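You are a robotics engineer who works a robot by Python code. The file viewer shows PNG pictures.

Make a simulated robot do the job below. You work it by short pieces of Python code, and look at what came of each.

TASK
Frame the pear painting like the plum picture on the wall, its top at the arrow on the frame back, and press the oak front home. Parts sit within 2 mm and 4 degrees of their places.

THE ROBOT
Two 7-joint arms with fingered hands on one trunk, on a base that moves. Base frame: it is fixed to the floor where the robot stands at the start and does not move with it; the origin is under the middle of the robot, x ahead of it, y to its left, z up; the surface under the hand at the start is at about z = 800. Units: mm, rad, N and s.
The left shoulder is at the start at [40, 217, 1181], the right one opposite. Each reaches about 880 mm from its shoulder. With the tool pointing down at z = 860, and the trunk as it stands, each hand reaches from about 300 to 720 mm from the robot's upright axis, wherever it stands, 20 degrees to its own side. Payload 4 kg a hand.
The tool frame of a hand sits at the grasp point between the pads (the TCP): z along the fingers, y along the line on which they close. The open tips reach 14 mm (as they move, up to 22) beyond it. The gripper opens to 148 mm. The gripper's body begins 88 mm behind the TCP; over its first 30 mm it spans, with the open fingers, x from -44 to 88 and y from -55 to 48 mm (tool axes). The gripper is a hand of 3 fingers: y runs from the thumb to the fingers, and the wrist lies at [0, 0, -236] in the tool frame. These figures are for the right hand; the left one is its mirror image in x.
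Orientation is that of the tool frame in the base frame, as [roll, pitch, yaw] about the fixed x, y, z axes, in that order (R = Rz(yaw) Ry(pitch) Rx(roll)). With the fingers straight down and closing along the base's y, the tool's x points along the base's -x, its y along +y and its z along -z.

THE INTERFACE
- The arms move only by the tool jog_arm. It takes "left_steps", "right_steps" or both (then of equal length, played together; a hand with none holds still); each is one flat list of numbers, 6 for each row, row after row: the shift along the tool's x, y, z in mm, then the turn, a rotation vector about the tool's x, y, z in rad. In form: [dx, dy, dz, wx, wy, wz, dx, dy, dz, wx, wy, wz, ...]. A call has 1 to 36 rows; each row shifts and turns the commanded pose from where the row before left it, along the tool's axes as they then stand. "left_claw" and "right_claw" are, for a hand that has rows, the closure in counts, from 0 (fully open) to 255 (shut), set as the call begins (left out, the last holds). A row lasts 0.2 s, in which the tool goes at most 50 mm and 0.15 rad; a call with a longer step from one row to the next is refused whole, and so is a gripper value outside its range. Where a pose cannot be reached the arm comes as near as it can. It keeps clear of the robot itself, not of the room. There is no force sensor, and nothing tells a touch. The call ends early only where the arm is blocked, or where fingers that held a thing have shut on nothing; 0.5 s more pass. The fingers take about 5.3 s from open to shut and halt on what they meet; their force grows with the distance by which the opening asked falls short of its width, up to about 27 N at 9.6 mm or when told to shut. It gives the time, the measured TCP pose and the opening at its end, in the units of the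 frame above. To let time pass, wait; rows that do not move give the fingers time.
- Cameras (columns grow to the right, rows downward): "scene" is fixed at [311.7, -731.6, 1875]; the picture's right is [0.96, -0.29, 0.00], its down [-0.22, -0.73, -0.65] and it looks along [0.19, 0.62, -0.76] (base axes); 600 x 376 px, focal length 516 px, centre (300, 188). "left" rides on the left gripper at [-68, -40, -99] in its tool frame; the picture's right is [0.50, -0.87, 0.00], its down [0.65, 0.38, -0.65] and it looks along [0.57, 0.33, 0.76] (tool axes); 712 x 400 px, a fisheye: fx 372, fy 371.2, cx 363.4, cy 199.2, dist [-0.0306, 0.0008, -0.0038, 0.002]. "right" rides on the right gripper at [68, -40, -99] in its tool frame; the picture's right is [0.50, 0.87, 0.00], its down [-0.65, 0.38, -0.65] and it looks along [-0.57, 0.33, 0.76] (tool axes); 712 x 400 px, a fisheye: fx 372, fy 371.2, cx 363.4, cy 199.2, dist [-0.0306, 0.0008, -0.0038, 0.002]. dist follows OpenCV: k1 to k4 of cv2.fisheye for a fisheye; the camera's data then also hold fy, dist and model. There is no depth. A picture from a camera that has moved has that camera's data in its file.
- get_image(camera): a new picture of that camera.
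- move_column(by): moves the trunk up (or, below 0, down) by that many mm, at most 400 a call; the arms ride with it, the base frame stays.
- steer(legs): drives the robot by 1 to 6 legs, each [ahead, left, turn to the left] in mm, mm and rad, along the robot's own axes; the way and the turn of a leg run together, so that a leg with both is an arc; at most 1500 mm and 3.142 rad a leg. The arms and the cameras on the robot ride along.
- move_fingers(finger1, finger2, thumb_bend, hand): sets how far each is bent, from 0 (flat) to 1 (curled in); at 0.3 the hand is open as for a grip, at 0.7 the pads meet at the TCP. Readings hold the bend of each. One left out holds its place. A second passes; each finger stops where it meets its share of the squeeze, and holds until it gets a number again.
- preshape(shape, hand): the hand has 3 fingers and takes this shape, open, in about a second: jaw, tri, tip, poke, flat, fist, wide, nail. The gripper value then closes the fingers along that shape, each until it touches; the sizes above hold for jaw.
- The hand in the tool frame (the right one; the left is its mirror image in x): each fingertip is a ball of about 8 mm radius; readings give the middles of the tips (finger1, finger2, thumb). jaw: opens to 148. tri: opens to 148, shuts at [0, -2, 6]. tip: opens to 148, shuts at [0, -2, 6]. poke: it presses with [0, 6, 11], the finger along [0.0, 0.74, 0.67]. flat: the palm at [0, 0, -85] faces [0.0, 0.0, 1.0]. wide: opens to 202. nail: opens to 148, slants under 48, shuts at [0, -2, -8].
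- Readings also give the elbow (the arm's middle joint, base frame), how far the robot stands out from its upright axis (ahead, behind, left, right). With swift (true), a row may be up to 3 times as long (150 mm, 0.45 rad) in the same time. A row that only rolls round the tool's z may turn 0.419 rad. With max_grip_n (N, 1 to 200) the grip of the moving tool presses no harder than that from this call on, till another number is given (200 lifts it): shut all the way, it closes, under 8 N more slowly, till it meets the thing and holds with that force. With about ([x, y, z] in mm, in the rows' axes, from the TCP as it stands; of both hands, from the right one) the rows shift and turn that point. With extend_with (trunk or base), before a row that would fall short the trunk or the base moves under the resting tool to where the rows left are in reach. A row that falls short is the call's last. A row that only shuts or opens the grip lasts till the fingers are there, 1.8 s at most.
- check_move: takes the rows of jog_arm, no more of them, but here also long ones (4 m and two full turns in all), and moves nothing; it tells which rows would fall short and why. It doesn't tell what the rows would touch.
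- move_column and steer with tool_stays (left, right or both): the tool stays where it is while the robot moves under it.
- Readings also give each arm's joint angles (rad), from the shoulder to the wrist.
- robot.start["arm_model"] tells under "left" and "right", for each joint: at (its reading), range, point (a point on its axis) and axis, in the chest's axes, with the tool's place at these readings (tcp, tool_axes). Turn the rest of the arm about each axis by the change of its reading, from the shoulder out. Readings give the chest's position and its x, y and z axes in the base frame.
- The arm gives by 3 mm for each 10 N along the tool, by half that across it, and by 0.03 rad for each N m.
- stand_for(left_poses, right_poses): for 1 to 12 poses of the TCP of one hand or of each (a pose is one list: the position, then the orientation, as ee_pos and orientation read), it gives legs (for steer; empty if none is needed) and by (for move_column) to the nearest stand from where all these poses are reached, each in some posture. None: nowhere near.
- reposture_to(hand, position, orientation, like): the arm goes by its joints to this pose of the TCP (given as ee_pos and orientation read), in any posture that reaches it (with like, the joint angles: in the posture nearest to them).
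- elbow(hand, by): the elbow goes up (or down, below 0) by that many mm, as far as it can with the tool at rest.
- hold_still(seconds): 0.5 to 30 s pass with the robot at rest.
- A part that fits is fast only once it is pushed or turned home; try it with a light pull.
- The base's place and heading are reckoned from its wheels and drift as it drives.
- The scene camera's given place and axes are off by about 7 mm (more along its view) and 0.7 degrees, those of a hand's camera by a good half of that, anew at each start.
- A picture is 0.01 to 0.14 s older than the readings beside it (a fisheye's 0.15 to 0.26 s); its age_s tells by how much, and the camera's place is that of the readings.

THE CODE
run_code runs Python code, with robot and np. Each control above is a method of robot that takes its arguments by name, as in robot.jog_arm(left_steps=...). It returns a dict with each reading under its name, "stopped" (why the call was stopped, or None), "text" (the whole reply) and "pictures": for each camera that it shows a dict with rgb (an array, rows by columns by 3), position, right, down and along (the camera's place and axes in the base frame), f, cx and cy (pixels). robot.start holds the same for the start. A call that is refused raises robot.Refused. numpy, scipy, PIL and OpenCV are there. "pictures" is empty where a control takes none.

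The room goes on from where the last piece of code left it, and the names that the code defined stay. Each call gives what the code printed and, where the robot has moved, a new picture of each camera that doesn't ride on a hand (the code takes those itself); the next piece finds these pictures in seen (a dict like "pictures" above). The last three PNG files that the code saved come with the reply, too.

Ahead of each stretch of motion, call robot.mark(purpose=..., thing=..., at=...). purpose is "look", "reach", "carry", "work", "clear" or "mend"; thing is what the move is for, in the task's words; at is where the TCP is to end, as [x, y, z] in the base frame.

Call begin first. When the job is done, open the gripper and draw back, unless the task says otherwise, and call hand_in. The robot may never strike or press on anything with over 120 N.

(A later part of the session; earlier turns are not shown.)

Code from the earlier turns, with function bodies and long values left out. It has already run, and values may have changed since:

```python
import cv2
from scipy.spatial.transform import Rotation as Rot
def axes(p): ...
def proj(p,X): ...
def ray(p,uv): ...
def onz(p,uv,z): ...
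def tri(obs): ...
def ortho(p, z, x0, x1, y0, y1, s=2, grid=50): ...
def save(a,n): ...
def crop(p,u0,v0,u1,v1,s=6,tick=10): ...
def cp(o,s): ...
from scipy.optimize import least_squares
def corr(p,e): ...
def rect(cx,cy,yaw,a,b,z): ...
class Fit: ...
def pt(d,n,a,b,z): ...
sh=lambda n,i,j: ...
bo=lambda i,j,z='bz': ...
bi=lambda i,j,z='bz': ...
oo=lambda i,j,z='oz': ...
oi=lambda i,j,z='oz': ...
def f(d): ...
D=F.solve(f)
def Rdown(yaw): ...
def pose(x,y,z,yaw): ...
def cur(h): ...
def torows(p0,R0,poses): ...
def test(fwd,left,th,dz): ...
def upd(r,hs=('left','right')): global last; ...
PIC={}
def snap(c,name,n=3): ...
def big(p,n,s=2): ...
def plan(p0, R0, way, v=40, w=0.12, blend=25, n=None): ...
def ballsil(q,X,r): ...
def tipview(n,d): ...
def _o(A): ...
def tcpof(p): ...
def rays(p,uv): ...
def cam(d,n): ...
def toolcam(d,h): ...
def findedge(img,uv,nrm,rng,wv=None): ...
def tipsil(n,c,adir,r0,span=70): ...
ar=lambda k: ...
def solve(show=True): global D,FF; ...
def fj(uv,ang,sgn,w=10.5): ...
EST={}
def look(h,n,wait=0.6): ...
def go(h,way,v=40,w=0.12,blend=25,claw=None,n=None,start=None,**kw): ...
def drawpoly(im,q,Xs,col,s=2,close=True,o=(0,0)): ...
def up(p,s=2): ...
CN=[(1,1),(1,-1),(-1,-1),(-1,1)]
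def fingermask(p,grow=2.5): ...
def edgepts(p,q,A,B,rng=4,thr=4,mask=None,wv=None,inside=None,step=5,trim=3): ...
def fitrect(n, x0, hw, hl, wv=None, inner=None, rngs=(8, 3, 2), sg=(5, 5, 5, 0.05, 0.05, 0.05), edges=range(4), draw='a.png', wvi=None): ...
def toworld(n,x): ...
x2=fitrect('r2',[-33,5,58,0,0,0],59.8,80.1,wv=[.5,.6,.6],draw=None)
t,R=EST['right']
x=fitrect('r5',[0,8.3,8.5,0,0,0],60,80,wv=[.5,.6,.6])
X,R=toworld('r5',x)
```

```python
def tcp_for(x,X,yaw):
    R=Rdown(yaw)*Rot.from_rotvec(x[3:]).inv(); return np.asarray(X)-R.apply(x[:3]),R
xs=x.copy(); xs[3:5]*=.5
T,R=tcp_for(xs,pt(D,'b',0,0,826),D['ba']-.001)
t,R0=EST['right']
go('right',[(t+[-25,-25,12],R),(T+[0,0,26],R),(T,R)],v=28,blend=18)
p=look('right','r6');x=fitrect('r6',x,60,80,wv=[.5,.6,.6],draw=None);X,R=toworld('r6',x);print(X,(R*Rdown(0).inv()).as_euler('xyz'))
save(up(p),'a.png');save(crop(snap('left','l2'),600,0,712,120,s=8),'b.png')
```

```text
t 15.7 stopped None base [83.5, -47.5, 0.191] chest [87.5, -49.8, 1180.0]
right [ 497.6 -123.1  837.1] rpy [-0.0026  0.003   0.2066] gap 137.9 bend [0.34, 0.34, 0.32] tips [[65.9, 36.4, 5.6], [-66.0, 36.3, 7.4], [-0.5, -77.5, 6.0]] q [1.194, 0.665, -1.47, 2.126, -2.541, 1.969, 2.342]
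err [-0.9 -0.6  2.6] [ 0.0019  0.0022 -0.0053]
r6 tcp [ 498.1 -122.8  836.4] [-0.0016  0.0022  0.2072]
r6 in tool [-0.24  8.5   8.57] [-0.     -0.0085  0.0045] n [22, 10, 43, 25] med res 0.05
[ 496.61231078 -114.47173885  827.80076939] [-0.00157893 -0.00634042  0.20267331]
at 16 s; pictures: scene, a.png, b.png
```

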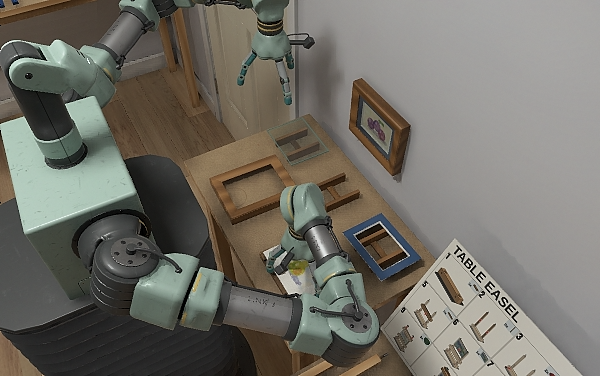

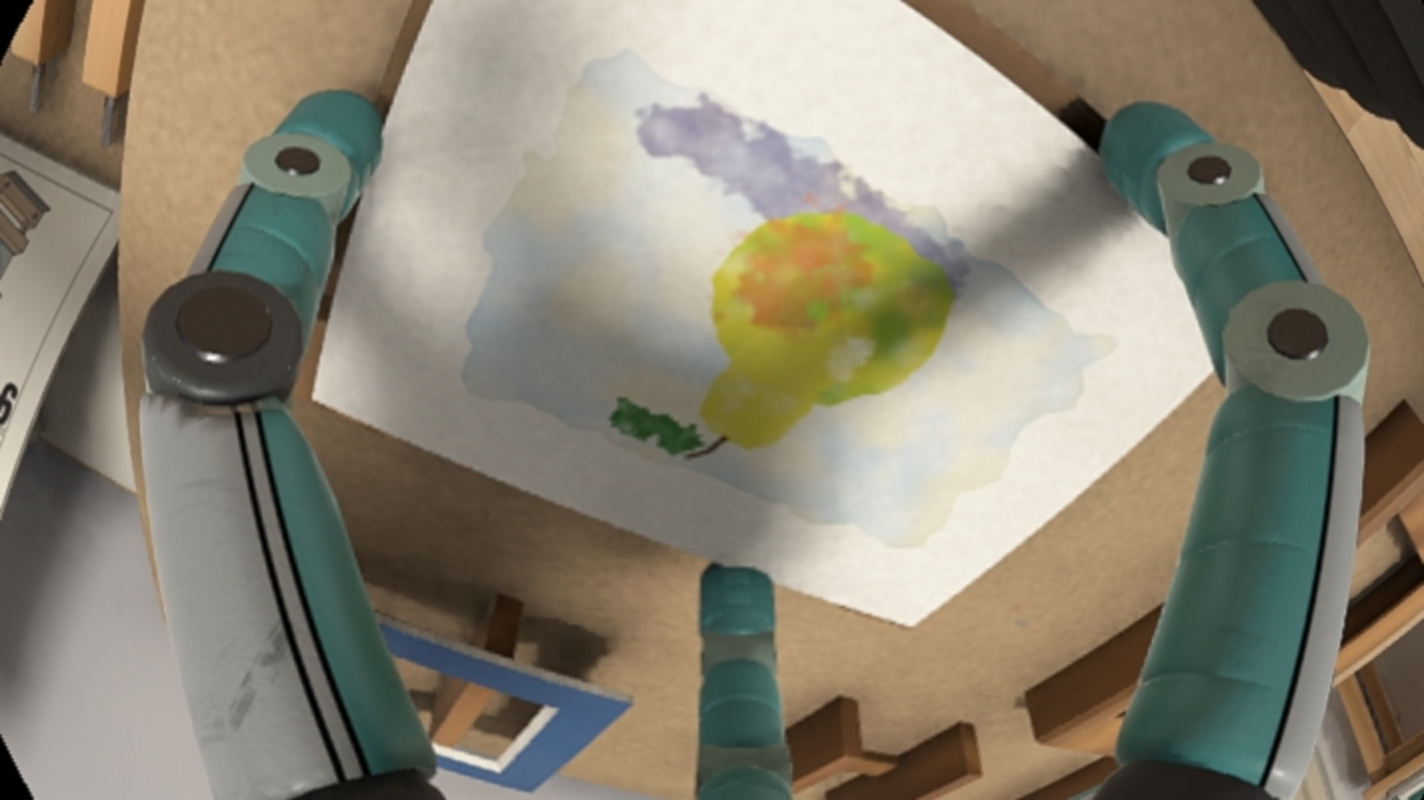

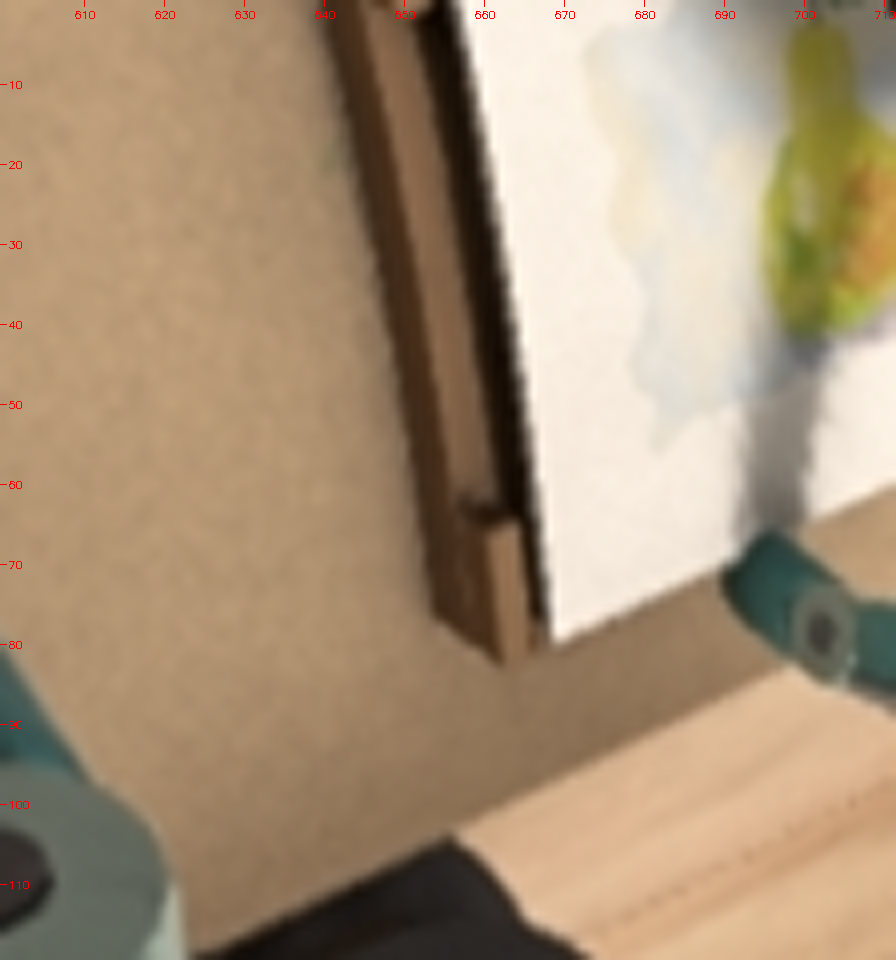

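```python
def orth2(q,d,n,z,a0,a1,b0,b1,s=6,rects=(),gain=1.0,lines=()):
    As=a1-(np.arange(int((a1-a0)*s))+.5)/s;Bs=b1-(np.arange(int((b1-b0)*s))+.5)/s
    A,B=np.meshgrid(As,Bs,indexing='ij');c,s_=np.cos(d[n+'a']),np.sin(d[n+'a'])
    uv=proj(q,np.stack([d[n+'x']+c*A-s_*B,d[n+'y']+s_*A+c*B,np.full_like(A,z)],-1)).astype(np.float32)
    im=cv2.remap(q['rgb'],uv[...,0],uv[...,1],cv2.INTER_CUBIC);im=np.clip(im*gain,0,255).astype(np.uint8)
    for hw,hl,col in rects:
        for t in np.linspace(-1,1,41):
            for a,b in[(hw,t*hl),(-hw,t*hl),(t*hw,hl),(t*hw,-hl)]: cv2.circle(im,(int((b1-b)*s),int((a1-a)*s)),1,col,-1)
    return im
def backview(n,z,s=5,gain=1.4): return orth2(cam(D,n),D,'b',z,-80,80,-100,100,s,[(D['bw'],D['bl'],(0,255,255)),(D['bw']-D['gw'],D['bl']-D['gw'],(255,0,0))],gain)
save(np.hstack([backview('r6',D['b0']),backview('r6',D['bz'])]),'a.png')
save(np.hstack([backview('r0',D['b0']),backview('r0',D['bz'])]),'b.png')
save(np.hstack([backview('r1',D['b0']),backview('r1',D['bz'])]),'c.png')
```

```text
at 16 s; pictures: a.png, b.png, c.png
```

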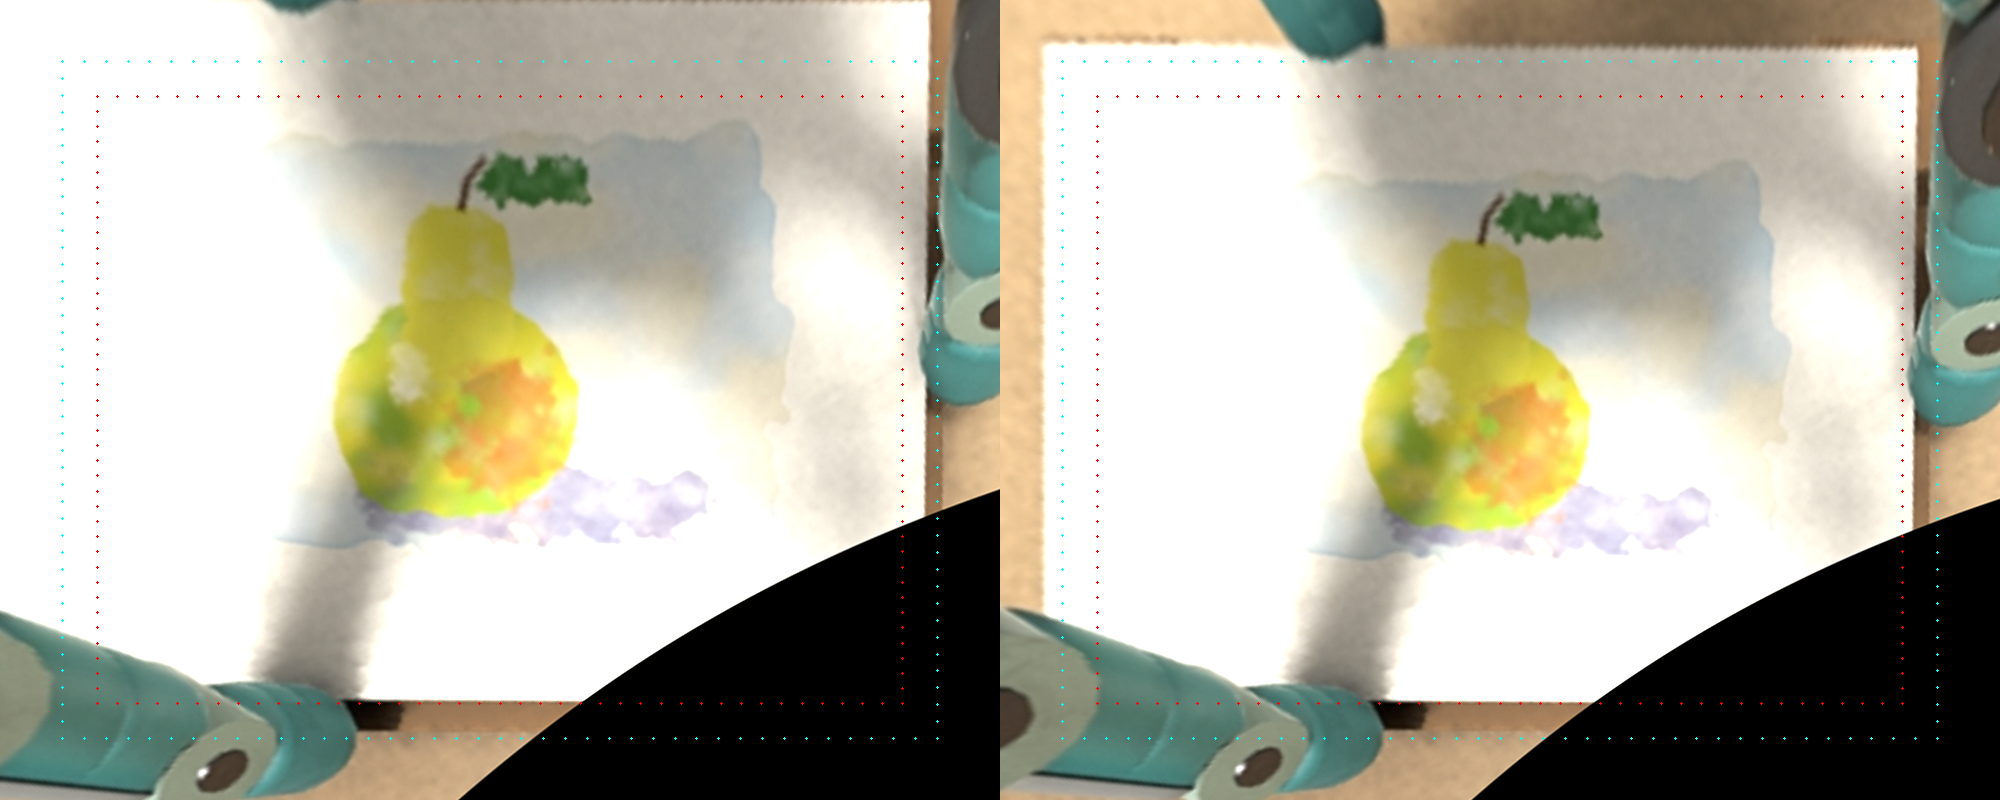

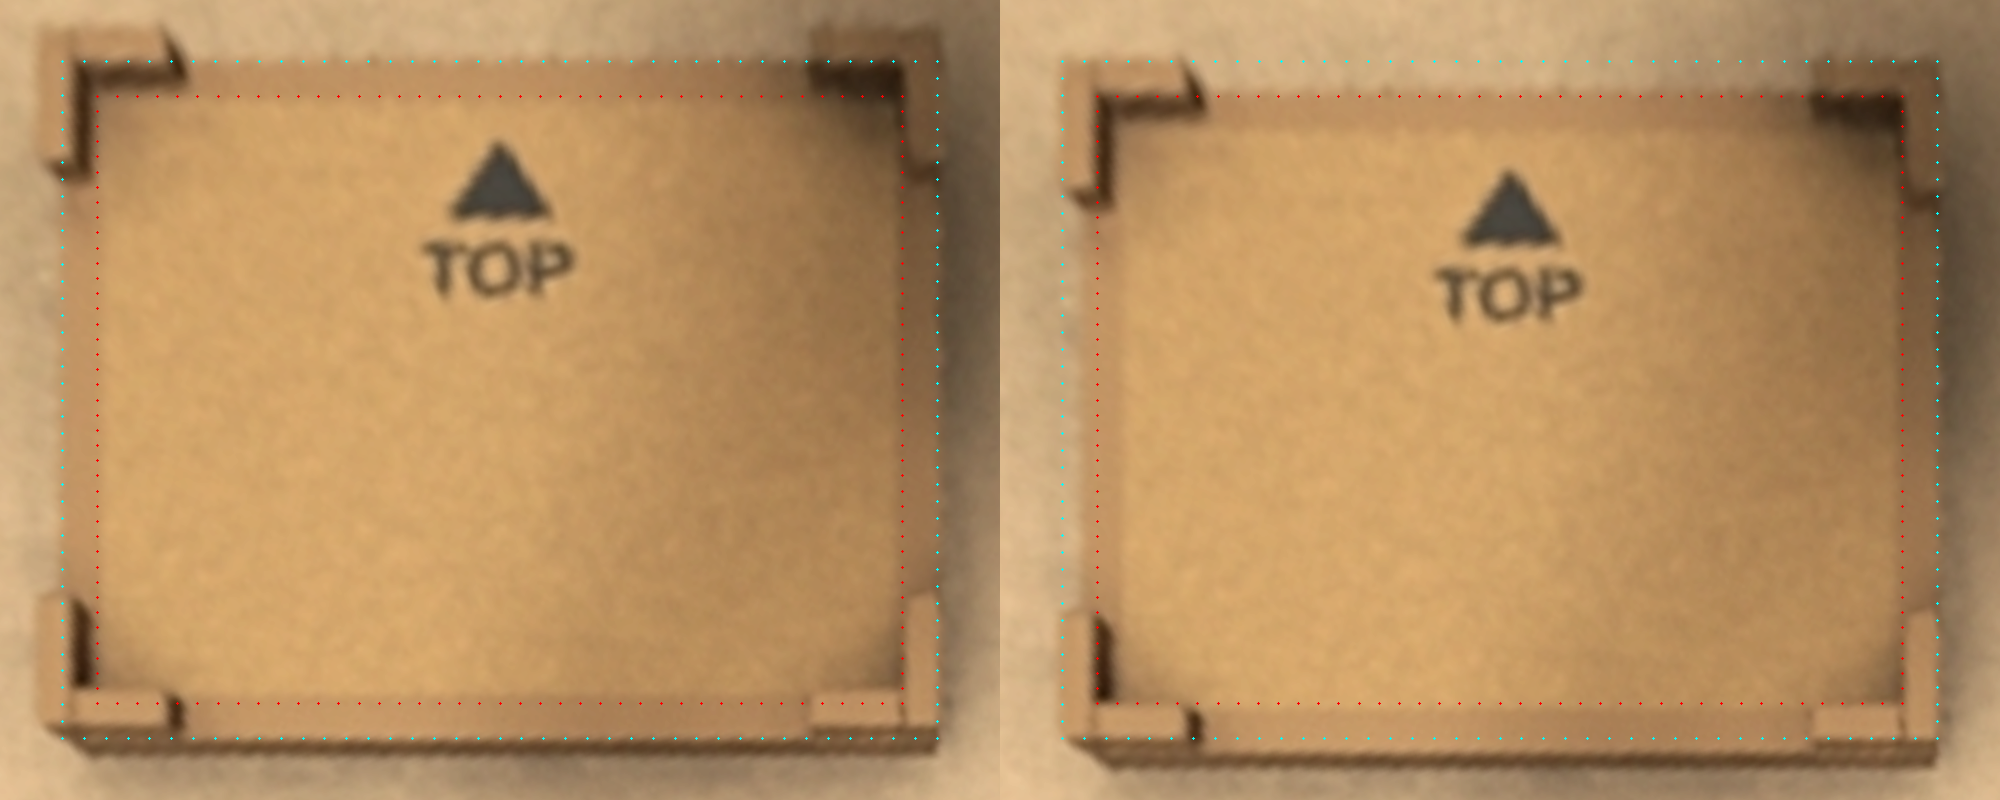

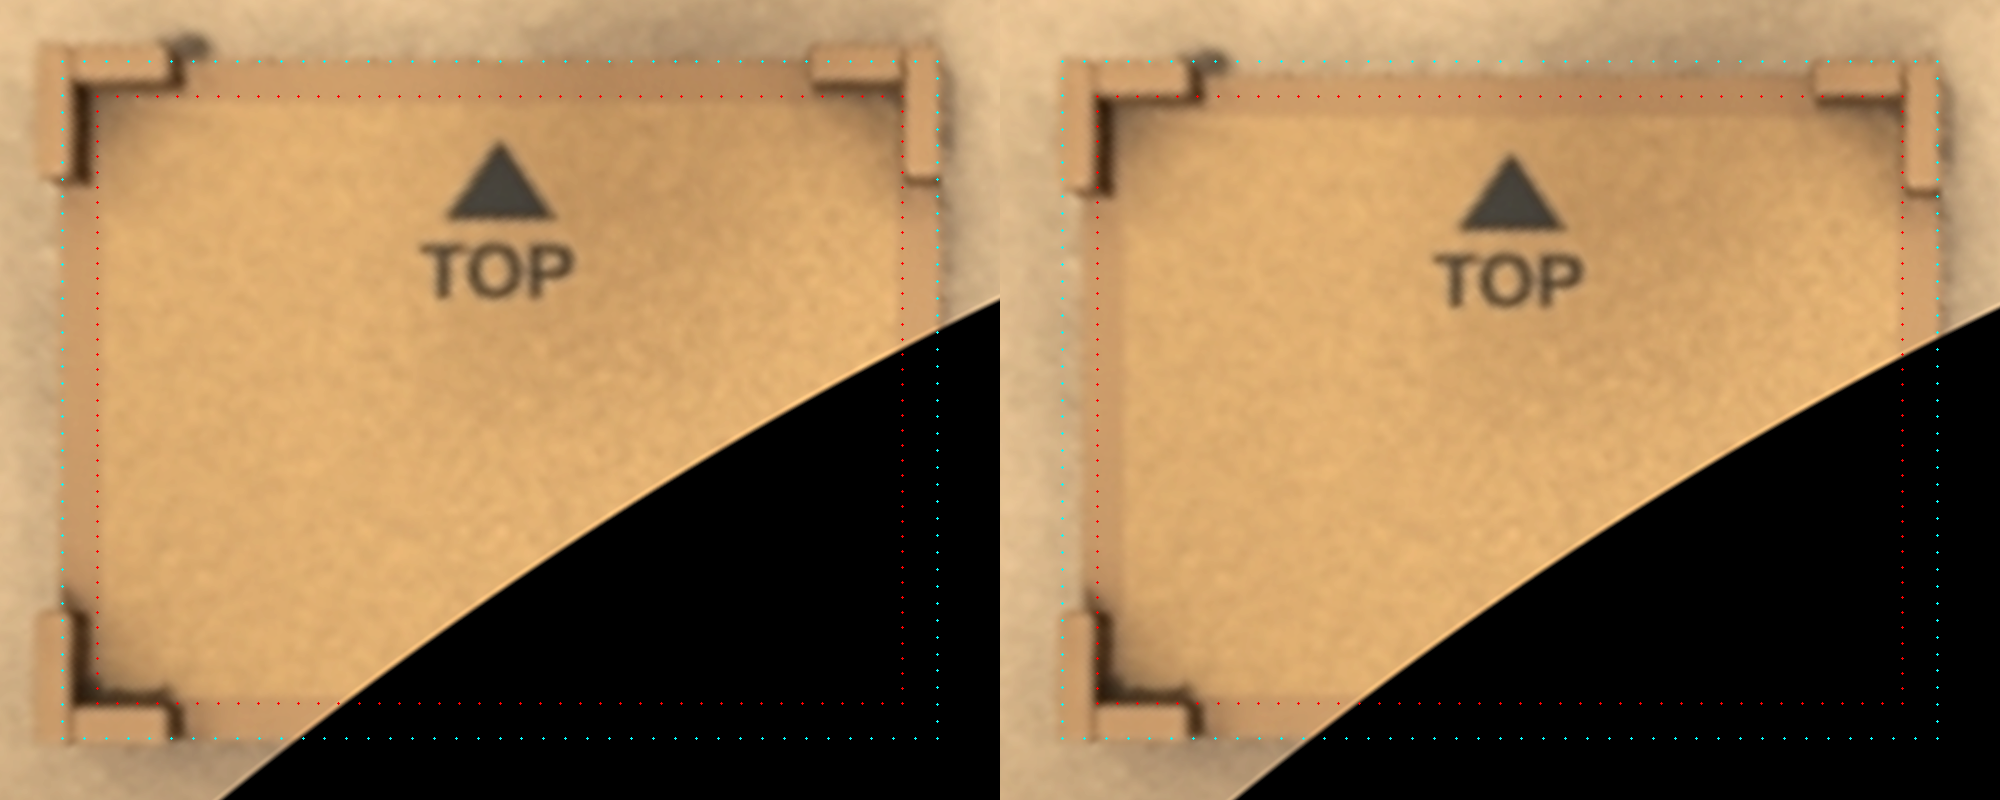

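```python
def tolocal(d,n,X):
    c,s=np.cos(d[n+'a']),np.sin(d[n+'a']);v=np.atleast_2d(X)[:,:2]-[d[n+'x'],d[n+'y']];return np.stack([c*v[:,0]+s*v[:,1],-s*v[:,0]+c*v[:,1]],1)
def meas(n,A,B,z,rng=6,thr=2,wv=None,obj='b',name='',q=None,step=3,usemask=True):
    p=PIC[n];q=q or cam(D,n);m=fingermask(p,1) if usemask and p['cam']!='scene' else None
    e=edgepts(p,q,pt(D,obj,*A,z),pt(D,obj,*B,z),rng,thr,m,wv,pt(D,obj,0,0,z),step=step,trim=1)
    if len(e)<2: print(n,name,'none');return None
    l=tolocal(D,obj,np.array([onz(q,u,z) for u in e]));k=0 if A[0]==B[0] else 1
    o=least_squares(lambda c:c[0]+c[1]*(l[:,1-k]-l[:,1-k].mean())-l[:,k],[np.median(l[:,k]),0],loss='soft_l1',f_scale=.1)
    print(n,name,'ab'[k],'=%.2f'%o.x[0],'yaw %.4f'%(o.x[1]*(-1 if k==0 else 1)),'over %.0f..%.0f'%(l[:,1-k].min(),l[:,1-k].max()),'n',len(l),'mad %.2f'%np.median(np.abs(o.fun)));return e
W=[-.3,-.6,-.7]
for n in['r0','r1']:
    meas(n,(67.5,-55),(67.5,55),D['b0'],2,1,[.3,-.3,-.9],name='far');meas(n,(-40,87.5),(40,87.5),D['b0'],2,1,[.3,-.3,-.9],name='left');meas(n,(-40,-87.5),(40,-87.5),D['b0'],2,1,[.7,-.3,-.6],name='right');meas(n,(-67.5,-55),(-67.5,55),D['b0'],2,1,[.7,.5,.4],name='near')
    Y=[.2,.7,-.7]
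    meas(n,(60,-55),(60,55),D['b0'],2.5,.5,Y,name='pfar');meas(n,(-60,-55),(-60,55),D['b0'],2.5,.5,Y,name='pnear');meas(n,(-38,80),(38,80),D['b0'],2.5,.5,Y,name='pleft');meas(n,(-38,-80),(38,-80),D['b0'],2.5,.5,Y,name='pright')
meas('r6',(-66.2,-20),(-66.2,28),D['b0'],4,2,W,name='near')
meas('r6',(-30,-88.4),(0,-88.4),D['b0'],3,2,W,name='right')
for A,B in[((-60,-20),(-60,28)),((60,-78),(60,78)),((-58,80),(58,80)),((-58,-80),(58,-80))]: meas('r6',A,B,827.8,4,3,[.5,.6,.6],name='sheet')
im=up(PIC['r6']);q=cam(D,'r6');drawpoly(im,q,[sh('m',*c)(D) for c in CN],(255,0,0));drawpoly(im,q,[oo(*c,'tz')(D) for c in CN],(255,0,0));save(im,'a.png')
```

```text
r0 far a =68.27 yaw 0.0010 over -54..52 n 33 mad 0.15
r0 left b =88.19 yaw -0.0007 over -39..39 n 23 mad 0.10
r0 right b =-88.05 yaw -0.0009 over -39..36 n 24 mad 0.11
r0 near a =-68.07 yaw 0.0003 over -54..52 n 39 mad 0.04
r0 pfar a =59.59 yaw -0.0022 over -54..51 n 33 mad 0.23
r0 pnear a =-58.90 yaw 0.0014 over -54..53 n 39 mad 0.13
r0 pleft b =79.43 yaw -0.0046 over -37..37 n 22 mad 0.11
r0 pright b =-79.13 yaw -0.0079 over -37..35 n 23 mad 0.10
r1 far a =68.43 yaw 0.0012 over -54..52 n 38 mad 0.17
r1 left b =88.31 yaw 0.0007 over -39..37 n 26 mad 0.09
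r1 right b =-88.21 yaw 0.0188 over 21..37 n 7 mad 0.11
r1 near a =-67.90 yaw 0.0156 over 49..52 n 2 mad 0.00
r1 pfar a =59.36 yaw 0.0016 over -54..52 n 38 mad 0.13
r1 pnear a =-59.21 yaw 0.0063 over 41..53 n 5 mad 0.07
r1 pleft b =79.43 yaw -0.0044 over -37..35 n 25 mad 0.17
r1 pright b =-79.20 yaw 0.0137 over 18..37 n 8 mad 0.06
r6 near a =-66.36 yaw -0.0110 over -5..28 n 28 mad 0.06
r6 right b =-88.54 yaw -0.0036 over -20..-2 n 16 mad 0.02
r6 sheet a =-60.47 yaw -0.0048 over -19..20 n 40 mad 0.01
r6 sheet a =59.99 yaw -0.0049 over -58..77 n 74 mad 0.06
r6 sheet b =79.71 yaw -0.0005 over -14..57 n 44 mad 0.03
r6 sheet b =-80.03 yaw -0.0110 over -27..-9 n 19 mad 0.01
at 16 s; pictures: a.png
```

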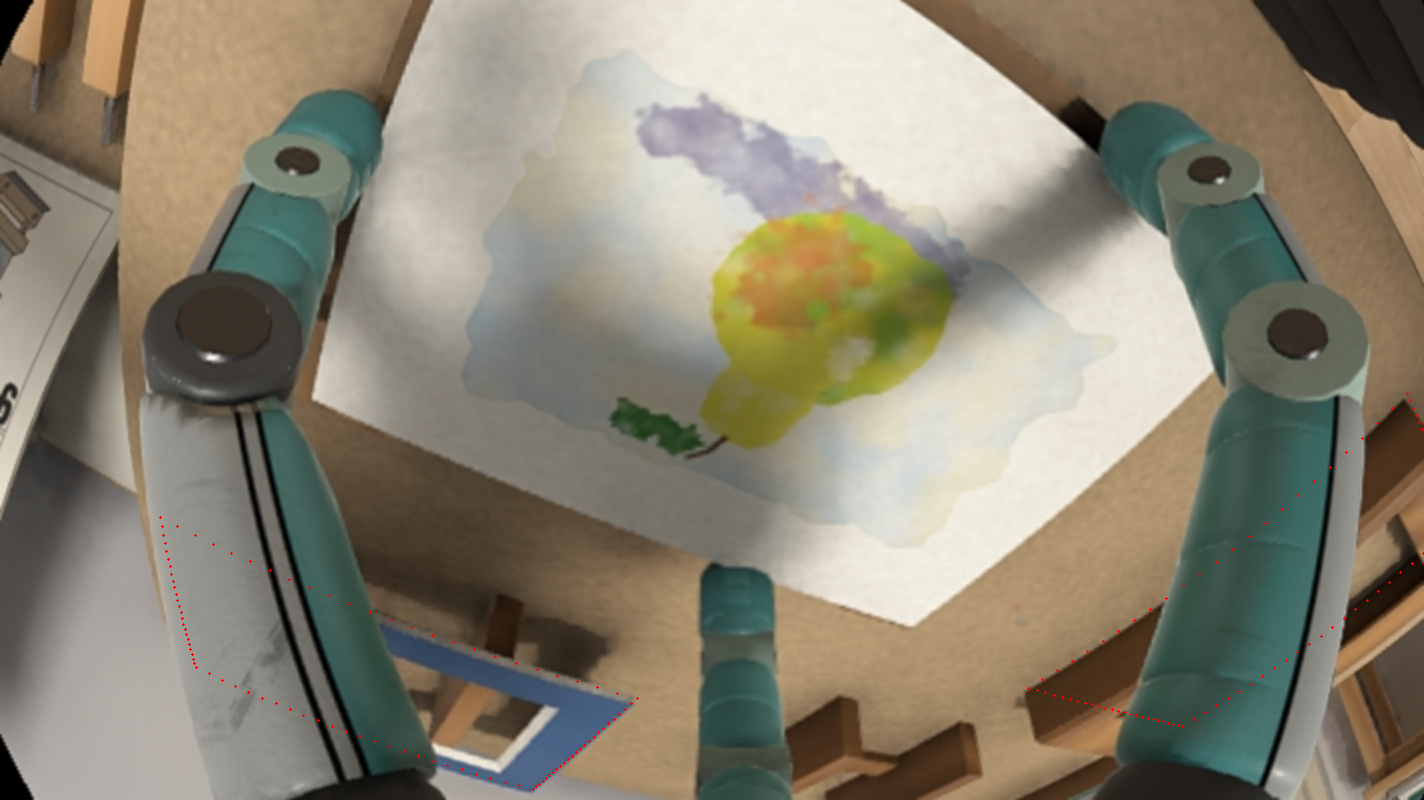

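```python
def nudge(h,da,db,dz,dyaw=0,n=2,tilt=(0,0),**kw):
    t,R=EST[h];Rb_=Rot.from_euler('z',D['ba'])
    return go(h,[(t+Rb_.apply([da,db,dz]),Rot.from_rotvec(Rb_.apply([tilt[0],tilt[1],dyaw]))*R)],n=n,**kw)
nudge('right',1.9,-.35,-5)
def chk(n,x,wv=[.5,.6,.6]):
    x=fitrect(n,x,60,80,wv=wv,draw=None);X,R=toworld(n,x);print(X,tolocal(D,'b',X),(R*Rdown(D['ba']).inv()).as_euler('xyz'))
    meas(n,(-66.5,-20),(-66.5,28),D['b0'],5,2,W,name='near');meas(n,(-30,-88.4),(0,-88.4),D['b0'],4,2,W,name='right');return x
p=look('right','r7');x=chk('r7',x)
save(up(p),'a.png');save(backview('r7',D['bz'],s=7,gain=1.1),'b.png')
```

```text
t 16.4 stopped None base [83.5, -47.5, 0.191] chest [87.5, -49.8, 1180.0]
right [ 498.8 -123.3  831.8] rpy [-0.0026  0.003   0.2066] gap 137.9 bend [0.34, 0.34, 0.32] tips [[65.9, 36.4, 5.6], [-65.0, 36.2, 7.9], [-0.5, -77.5, 6.0]] q [1.187, 0.663, -1.473, 2.114, -2.545, 1.96, 2.337]
err [-1.3 -0.5  0.4] [-0.0011  0.0006 -0.0006]
r7 tcp [ 499.1 -122.7  830.6] [-0.0023  0.0016  0.2093]
r7 in tool [-0.25  8.48  8.59] [-0.0004 -0.0091  0.0046] n [22, 10, 45, 25] med res 0.06
[ 497.56428125 -114.42747372  821.99117747] [[ 0.48149927 -0.29885595]] [-0.00023635 -0.00768425 -0.00478957]
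r7 near a =-67.68 yaw -0.0088 over -6..24 n 28 mad 0.06
r7 right b =-88.34 yaw 0.0115 over -19..-4 n 15 mad 0.03
at 16 s; pictures: scene, a.png, b.png
```

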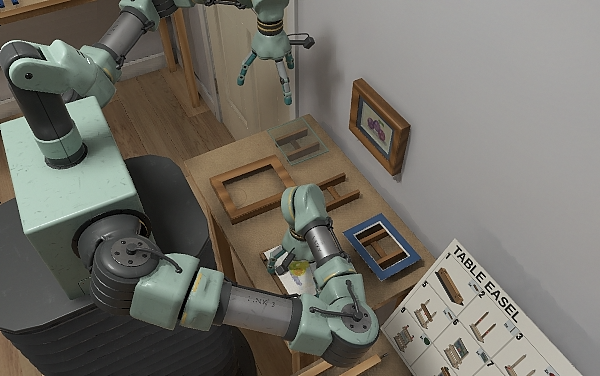

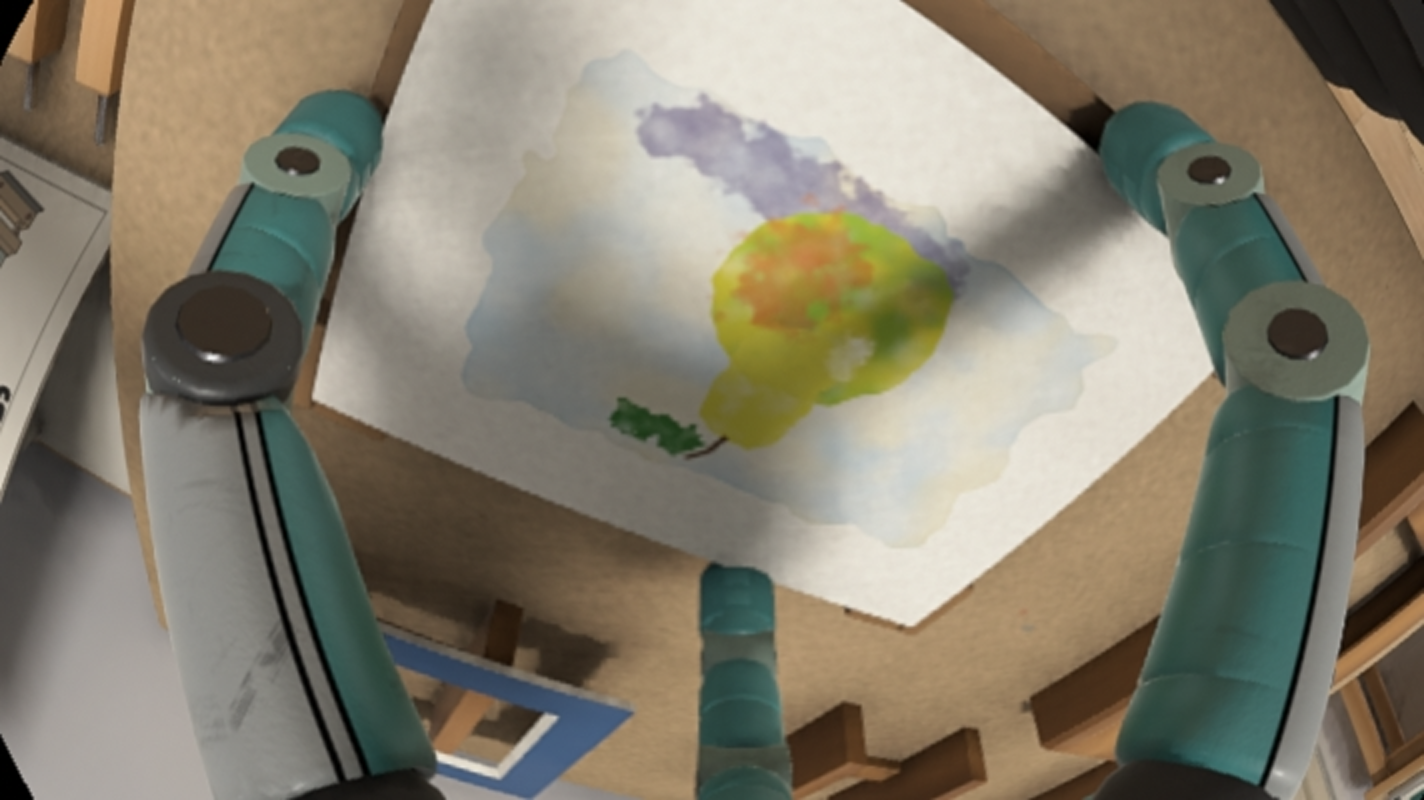

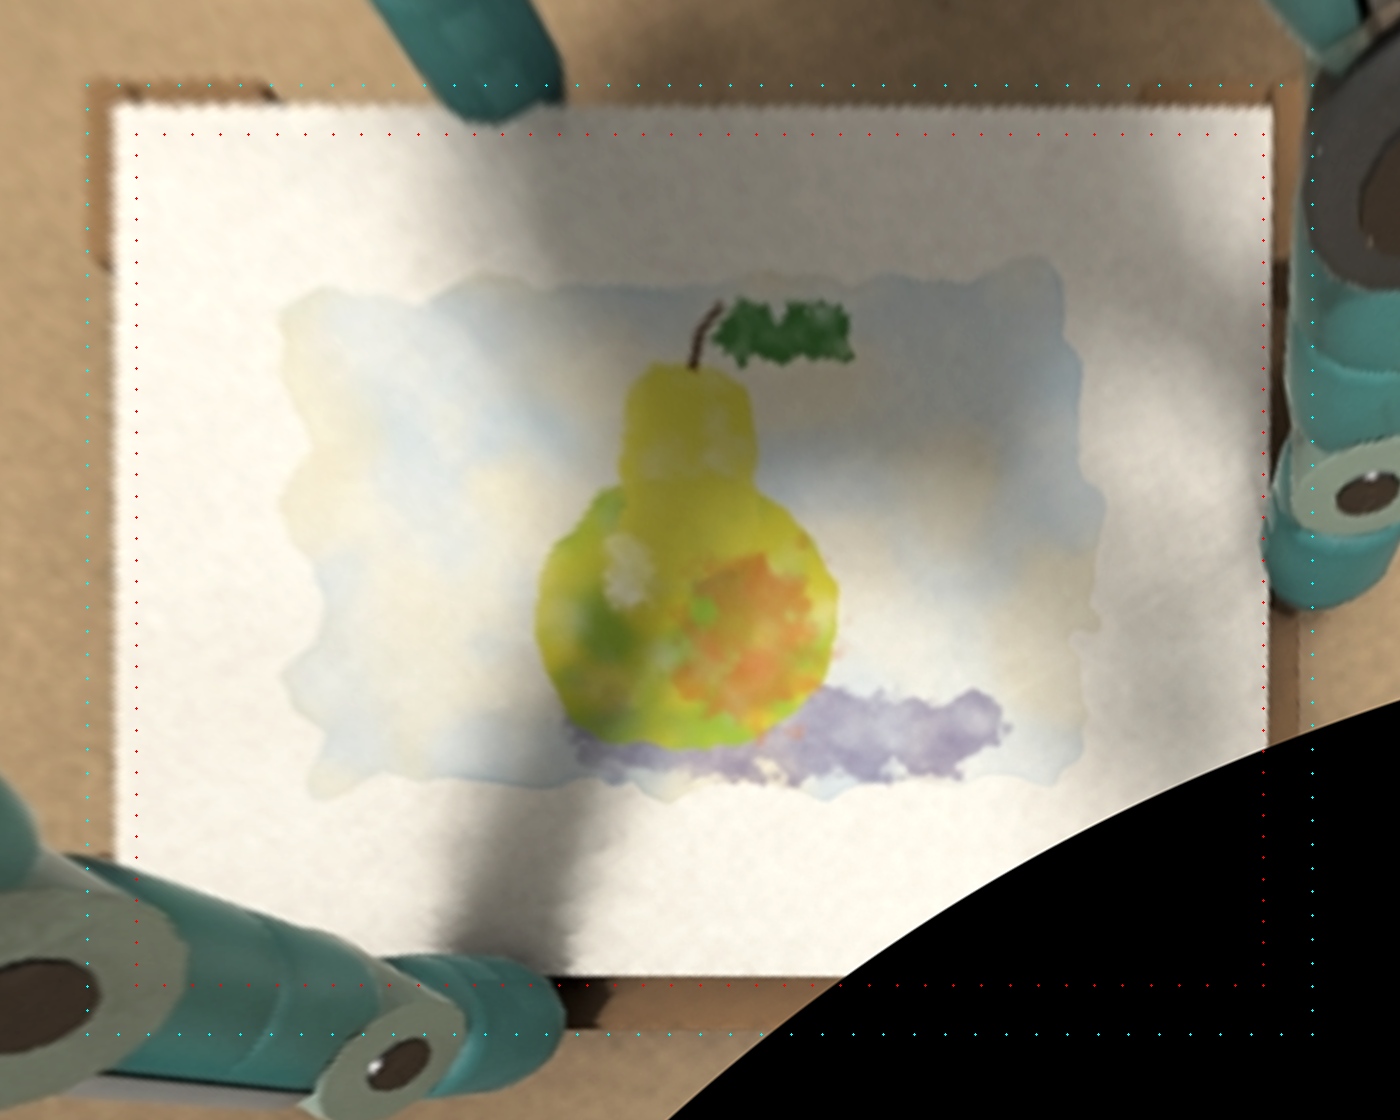

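```python
nudge('right',-.1,0,-4.8)
p=look('right','r8');x=chk('r8',x)
save(backview('r8',D['bz'],s=7,gain=1.1),'b.png')
```

```text
t 17.5 stopped None base [83.5, -47.5, 0.191] chest [87.1, -49.6, 1180.0]
right [ 500.4 -120.6  827.7] rpy [-0.0006  0.003   0.2076] gap 136.7 bend [0.34, 0.35, 0.32] tips [[65.4, 34.0, 6.1], [-65.1, 33.9, 5.5], [-0.1, -78.5, 6.7]] q [1.178, 0.658, -1.475, 2.107, -2.55, 1.953, 2.337]
err [1.4 2.2 1.9] [ 0.0014  0.0017 -0.0017]
r8 tcp [ 498.6 -120.6  826.7] [-0.0007  0.0019  0.2093]
r8 in tool [0.14 7.56 9.22] [-0.0429 -0.0023  0.0018] n [21, 10, 46, 23] med res 0.07
[ 496.91237679 -113.23622175  817.52188831] [[0.0914913  1.00189555]] [ 0.04133583  0.00845565 -0.00176705]
r8 near a =-67.41 yaw -0.0049 over -4..22 n 16 mad 0.12
r8 right b =-87.50 yaw 0.0104 over -19..-7 n 13 mad 0.02
at 17 s; pictures: scene, b.png
```

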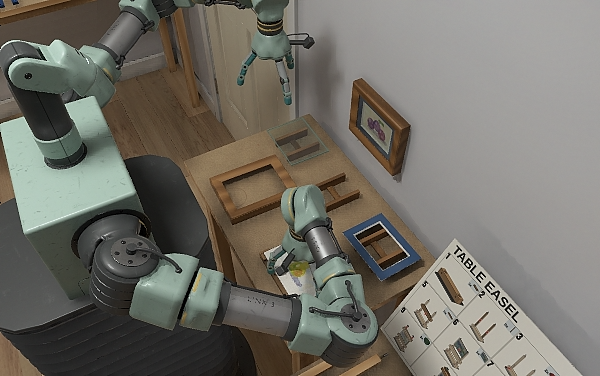

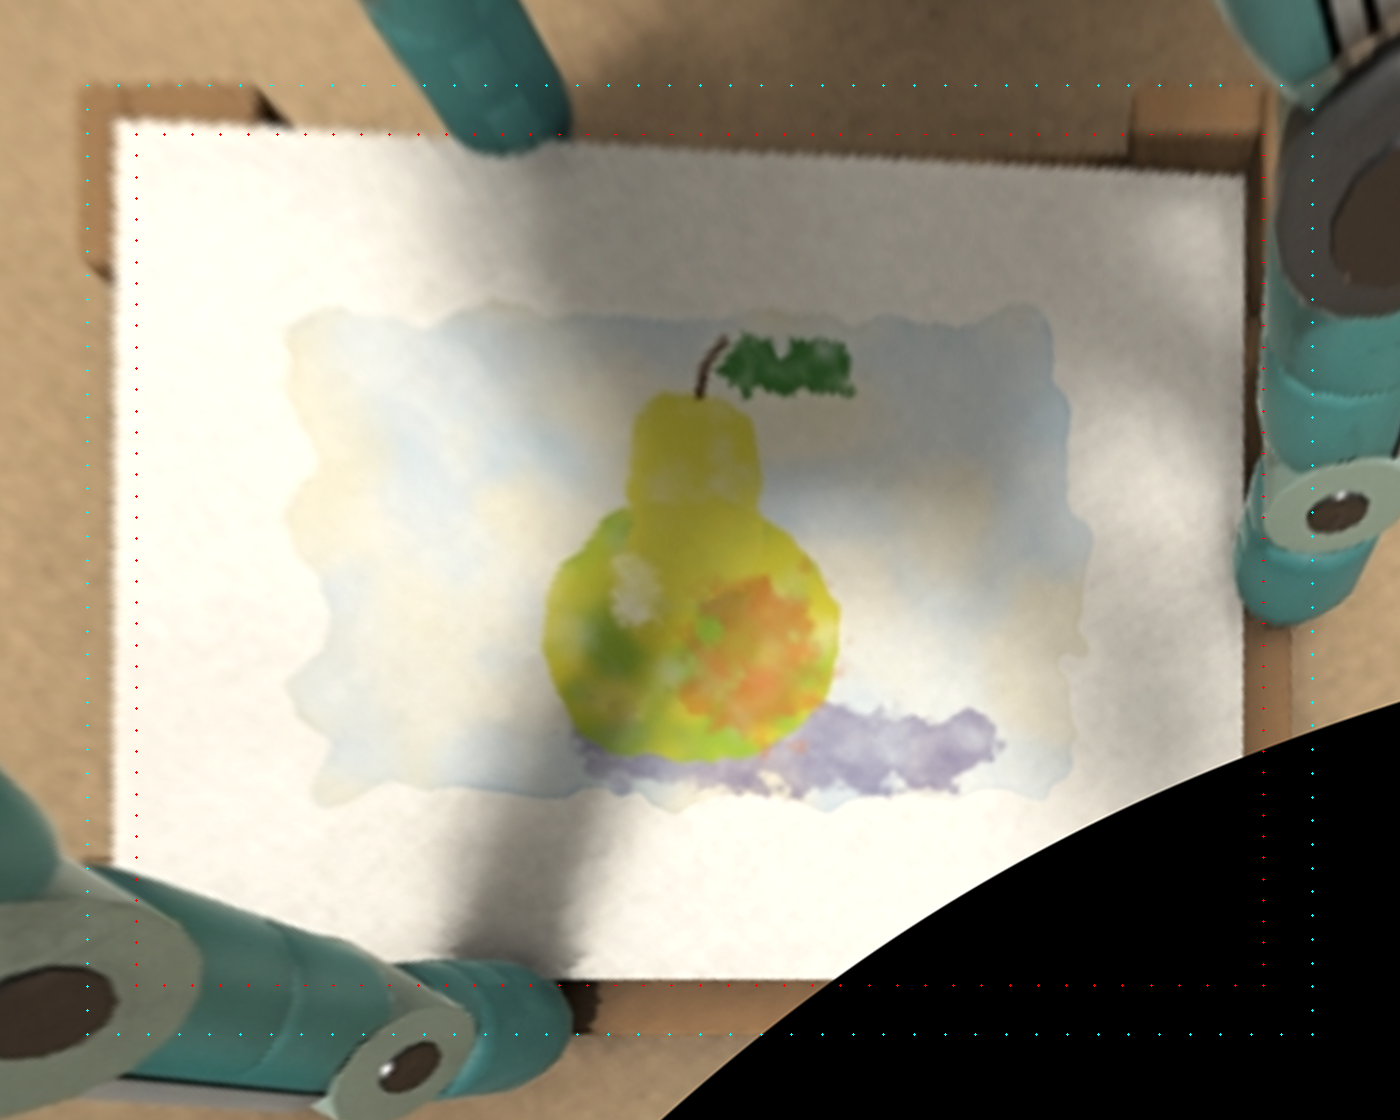

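```python
save(crop(snap('left','l3'),620,20,712,110,s=9),'a.png')
nudge('right',0.1,-1.5,0,n=2)
p=look('right','r9');x=chk('r9',x)
save(backview('r9',D['bz'],s=7,gain=1.1),'b.png');save(crop(snap('left','l4'),620,20,712,110,s=9),'c.png')
```

```text
t 18.5 stopped None base [83.5, -47.5, 0.191] chest [87.0, -49.5, 1180.0]
right [ 499.9 -121.   827.3] rpy [-0.0026  0.003   0.2076] gap 137.6 bend [0.34, 0.34, 0.32] tips [[65.8, 34.9, 6.0], [-65.3, 34.9, 5.8], [-0.1, -78.5, 6.7]] q [1.18, 0.66, -1.475, 2.107, -2.55, 1.955, 2.335]
err [0.9 1.  0.6] [-0.0021  0.0007 -0.0017]
r9 tcp [ 499.4 -121.4  828.8] [-0.0039  0.0025  0.2099]
r9 in tool [0.28 7.83 9.16] [-0.0437 -0.005   0.0018] n [21, 10, 45, 23] med res 0.05
[ 497.48258908 -113.82031552  819.58245625] [[0.5278161  0.31202001]] [ 0.0394073   0.0059301  -0.00117476]
r9 near a =-67.17 yaw 0.0253 over 1..22 n 15 mad 0.24
r9 right b =-88.92 yaw 0.0040 over -19..-5 n 14 mad 0.02
at 19 s; pictures: scene, a.png, b.png, c.png
```

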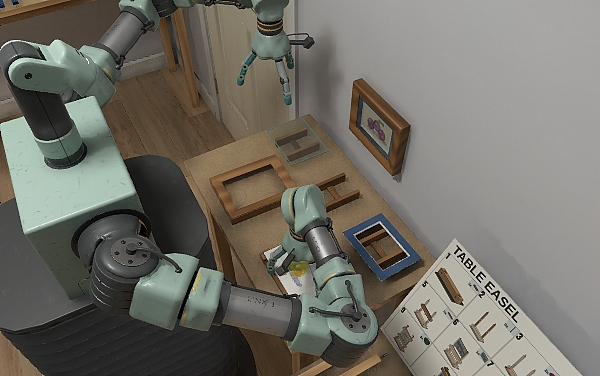

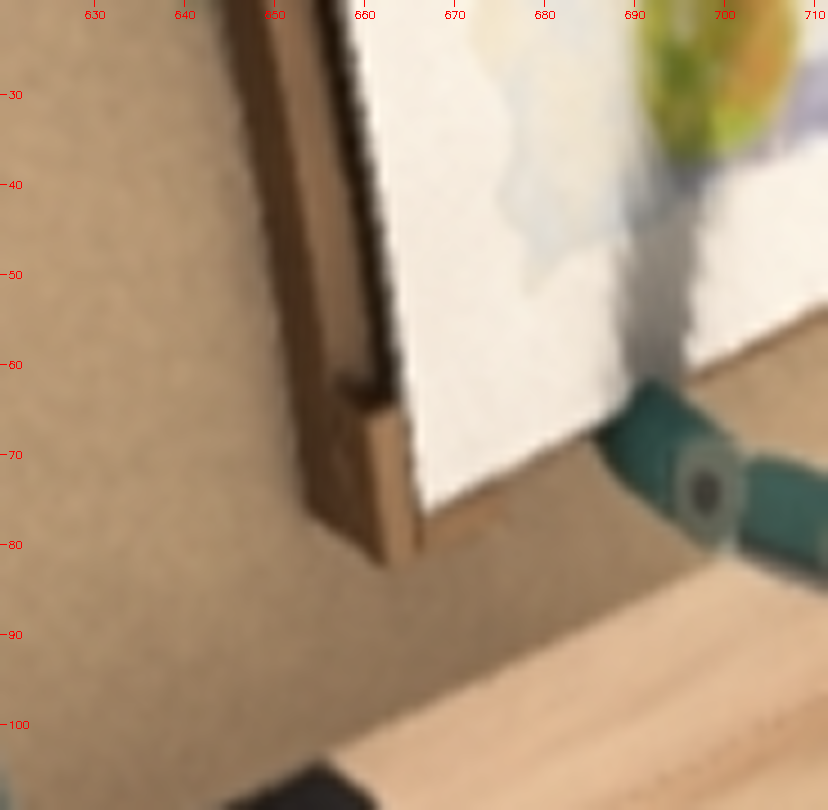

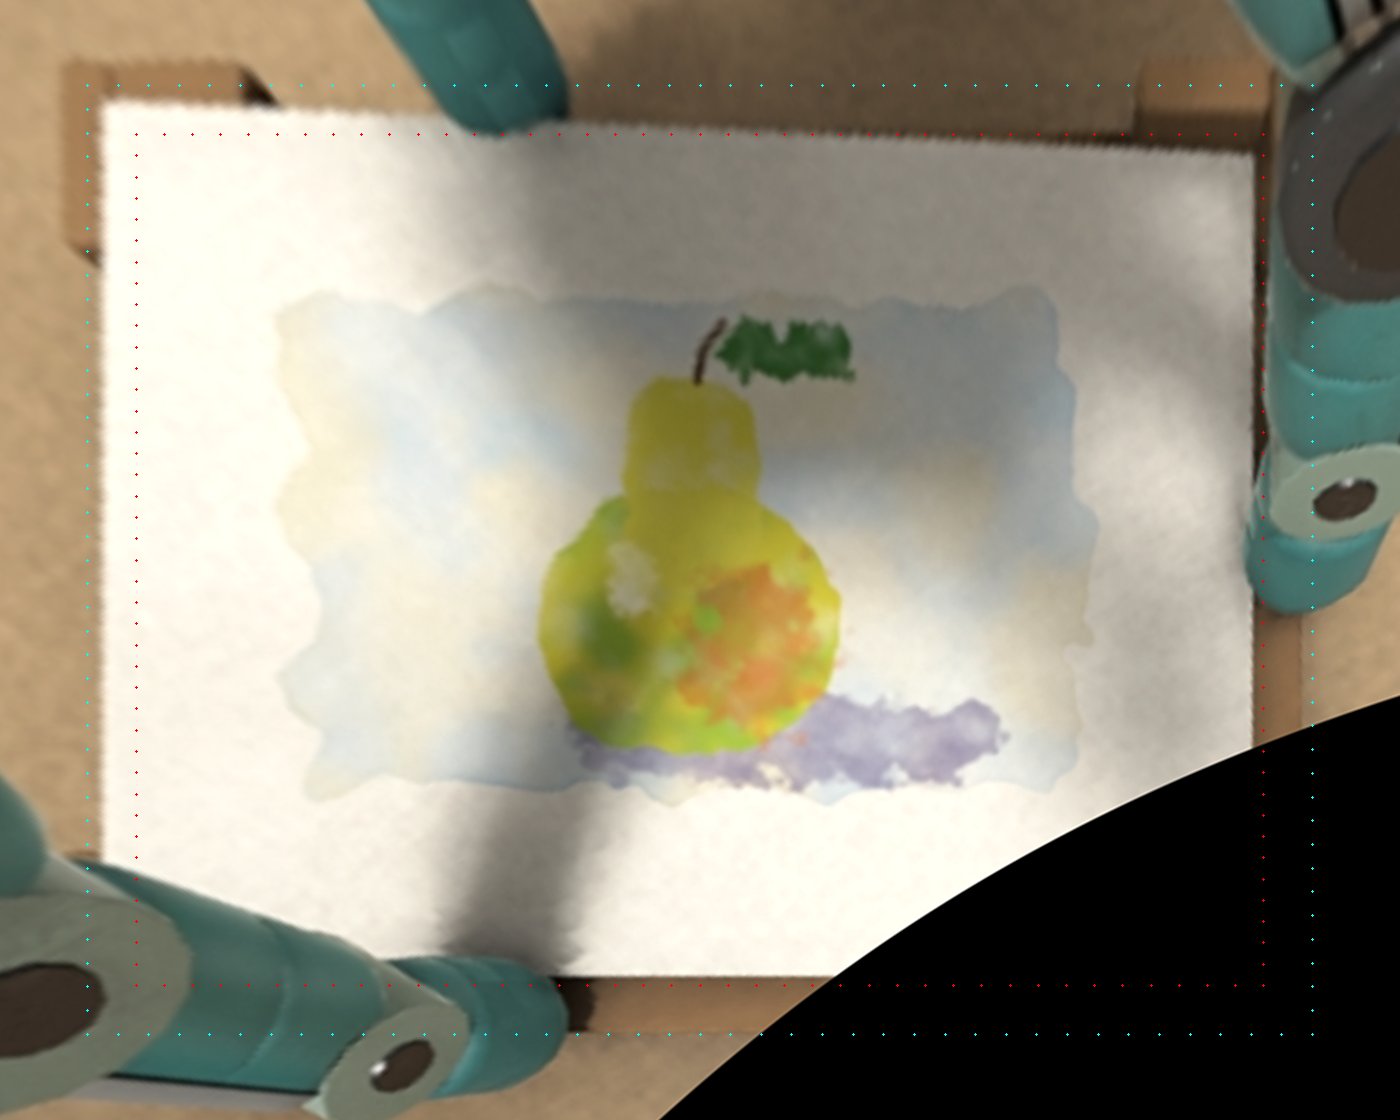

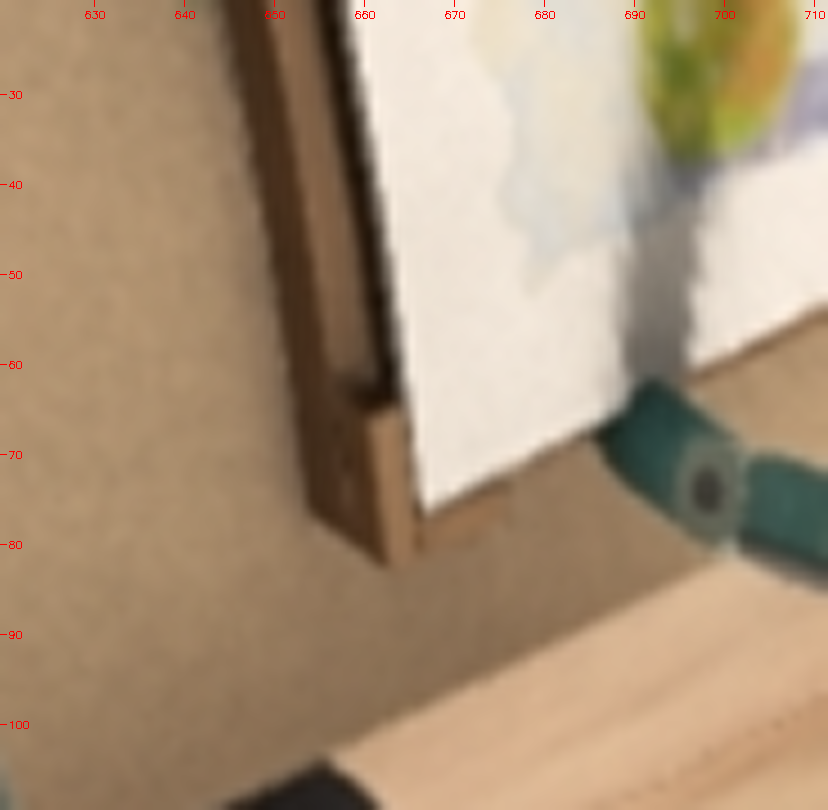

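```python
def gam(im,g=.6): return (255*(im/255.)**g).astype(np.uint8)
save(np.hstack([gam(crop(PIC[n],135,30,225,240,s=7)) for n in['r7','r8','r9']]),'a.png')
save(np.vstack([crop(PIC[n],340,265,510,335,s=7) for n in['r7','r8','r9']]),'b.png')
def shift(a,b,box):
    u0,v0,u1,v1=box;A=cv2.cvtColor(PIC[a]['rgb'],cv2.COLOR_RGB2GRAY).astype(np.float32);B=cv2.cvtColor(PIC[b]['rgb'],cv2.COLOR_RGB2GRAY).astype(np.float32)
    M=np.float32([[1,0,u0],[0,1,v0]]);cc,M=cv2.findTransformECC(A[v0:v1,u0:u1].copy(),B,M,cv2.MOTION_TRANSLATION,(3,100,1e-6),None,1);return np.round([M[0,2]-u0,M[1,2]-v0,cc],2)
for n in['l2','l3','l4']: print(n,shift('l1',n,(648,68,664,88)),shift('l1',n,(520,0,570,60)))
```

```text
l2 [ 0.19 -0.07  0.99] [ 0.03 -0.13  1.  ]
l3 [ 0.05 -0.31  1.  ] [-0.07 -0.36  0.98]
l4 [ 0.19 -0.24  1.  ] [ 0.19 -0.37  0.98]
at 19 s; pictures: a.png, b.png
```

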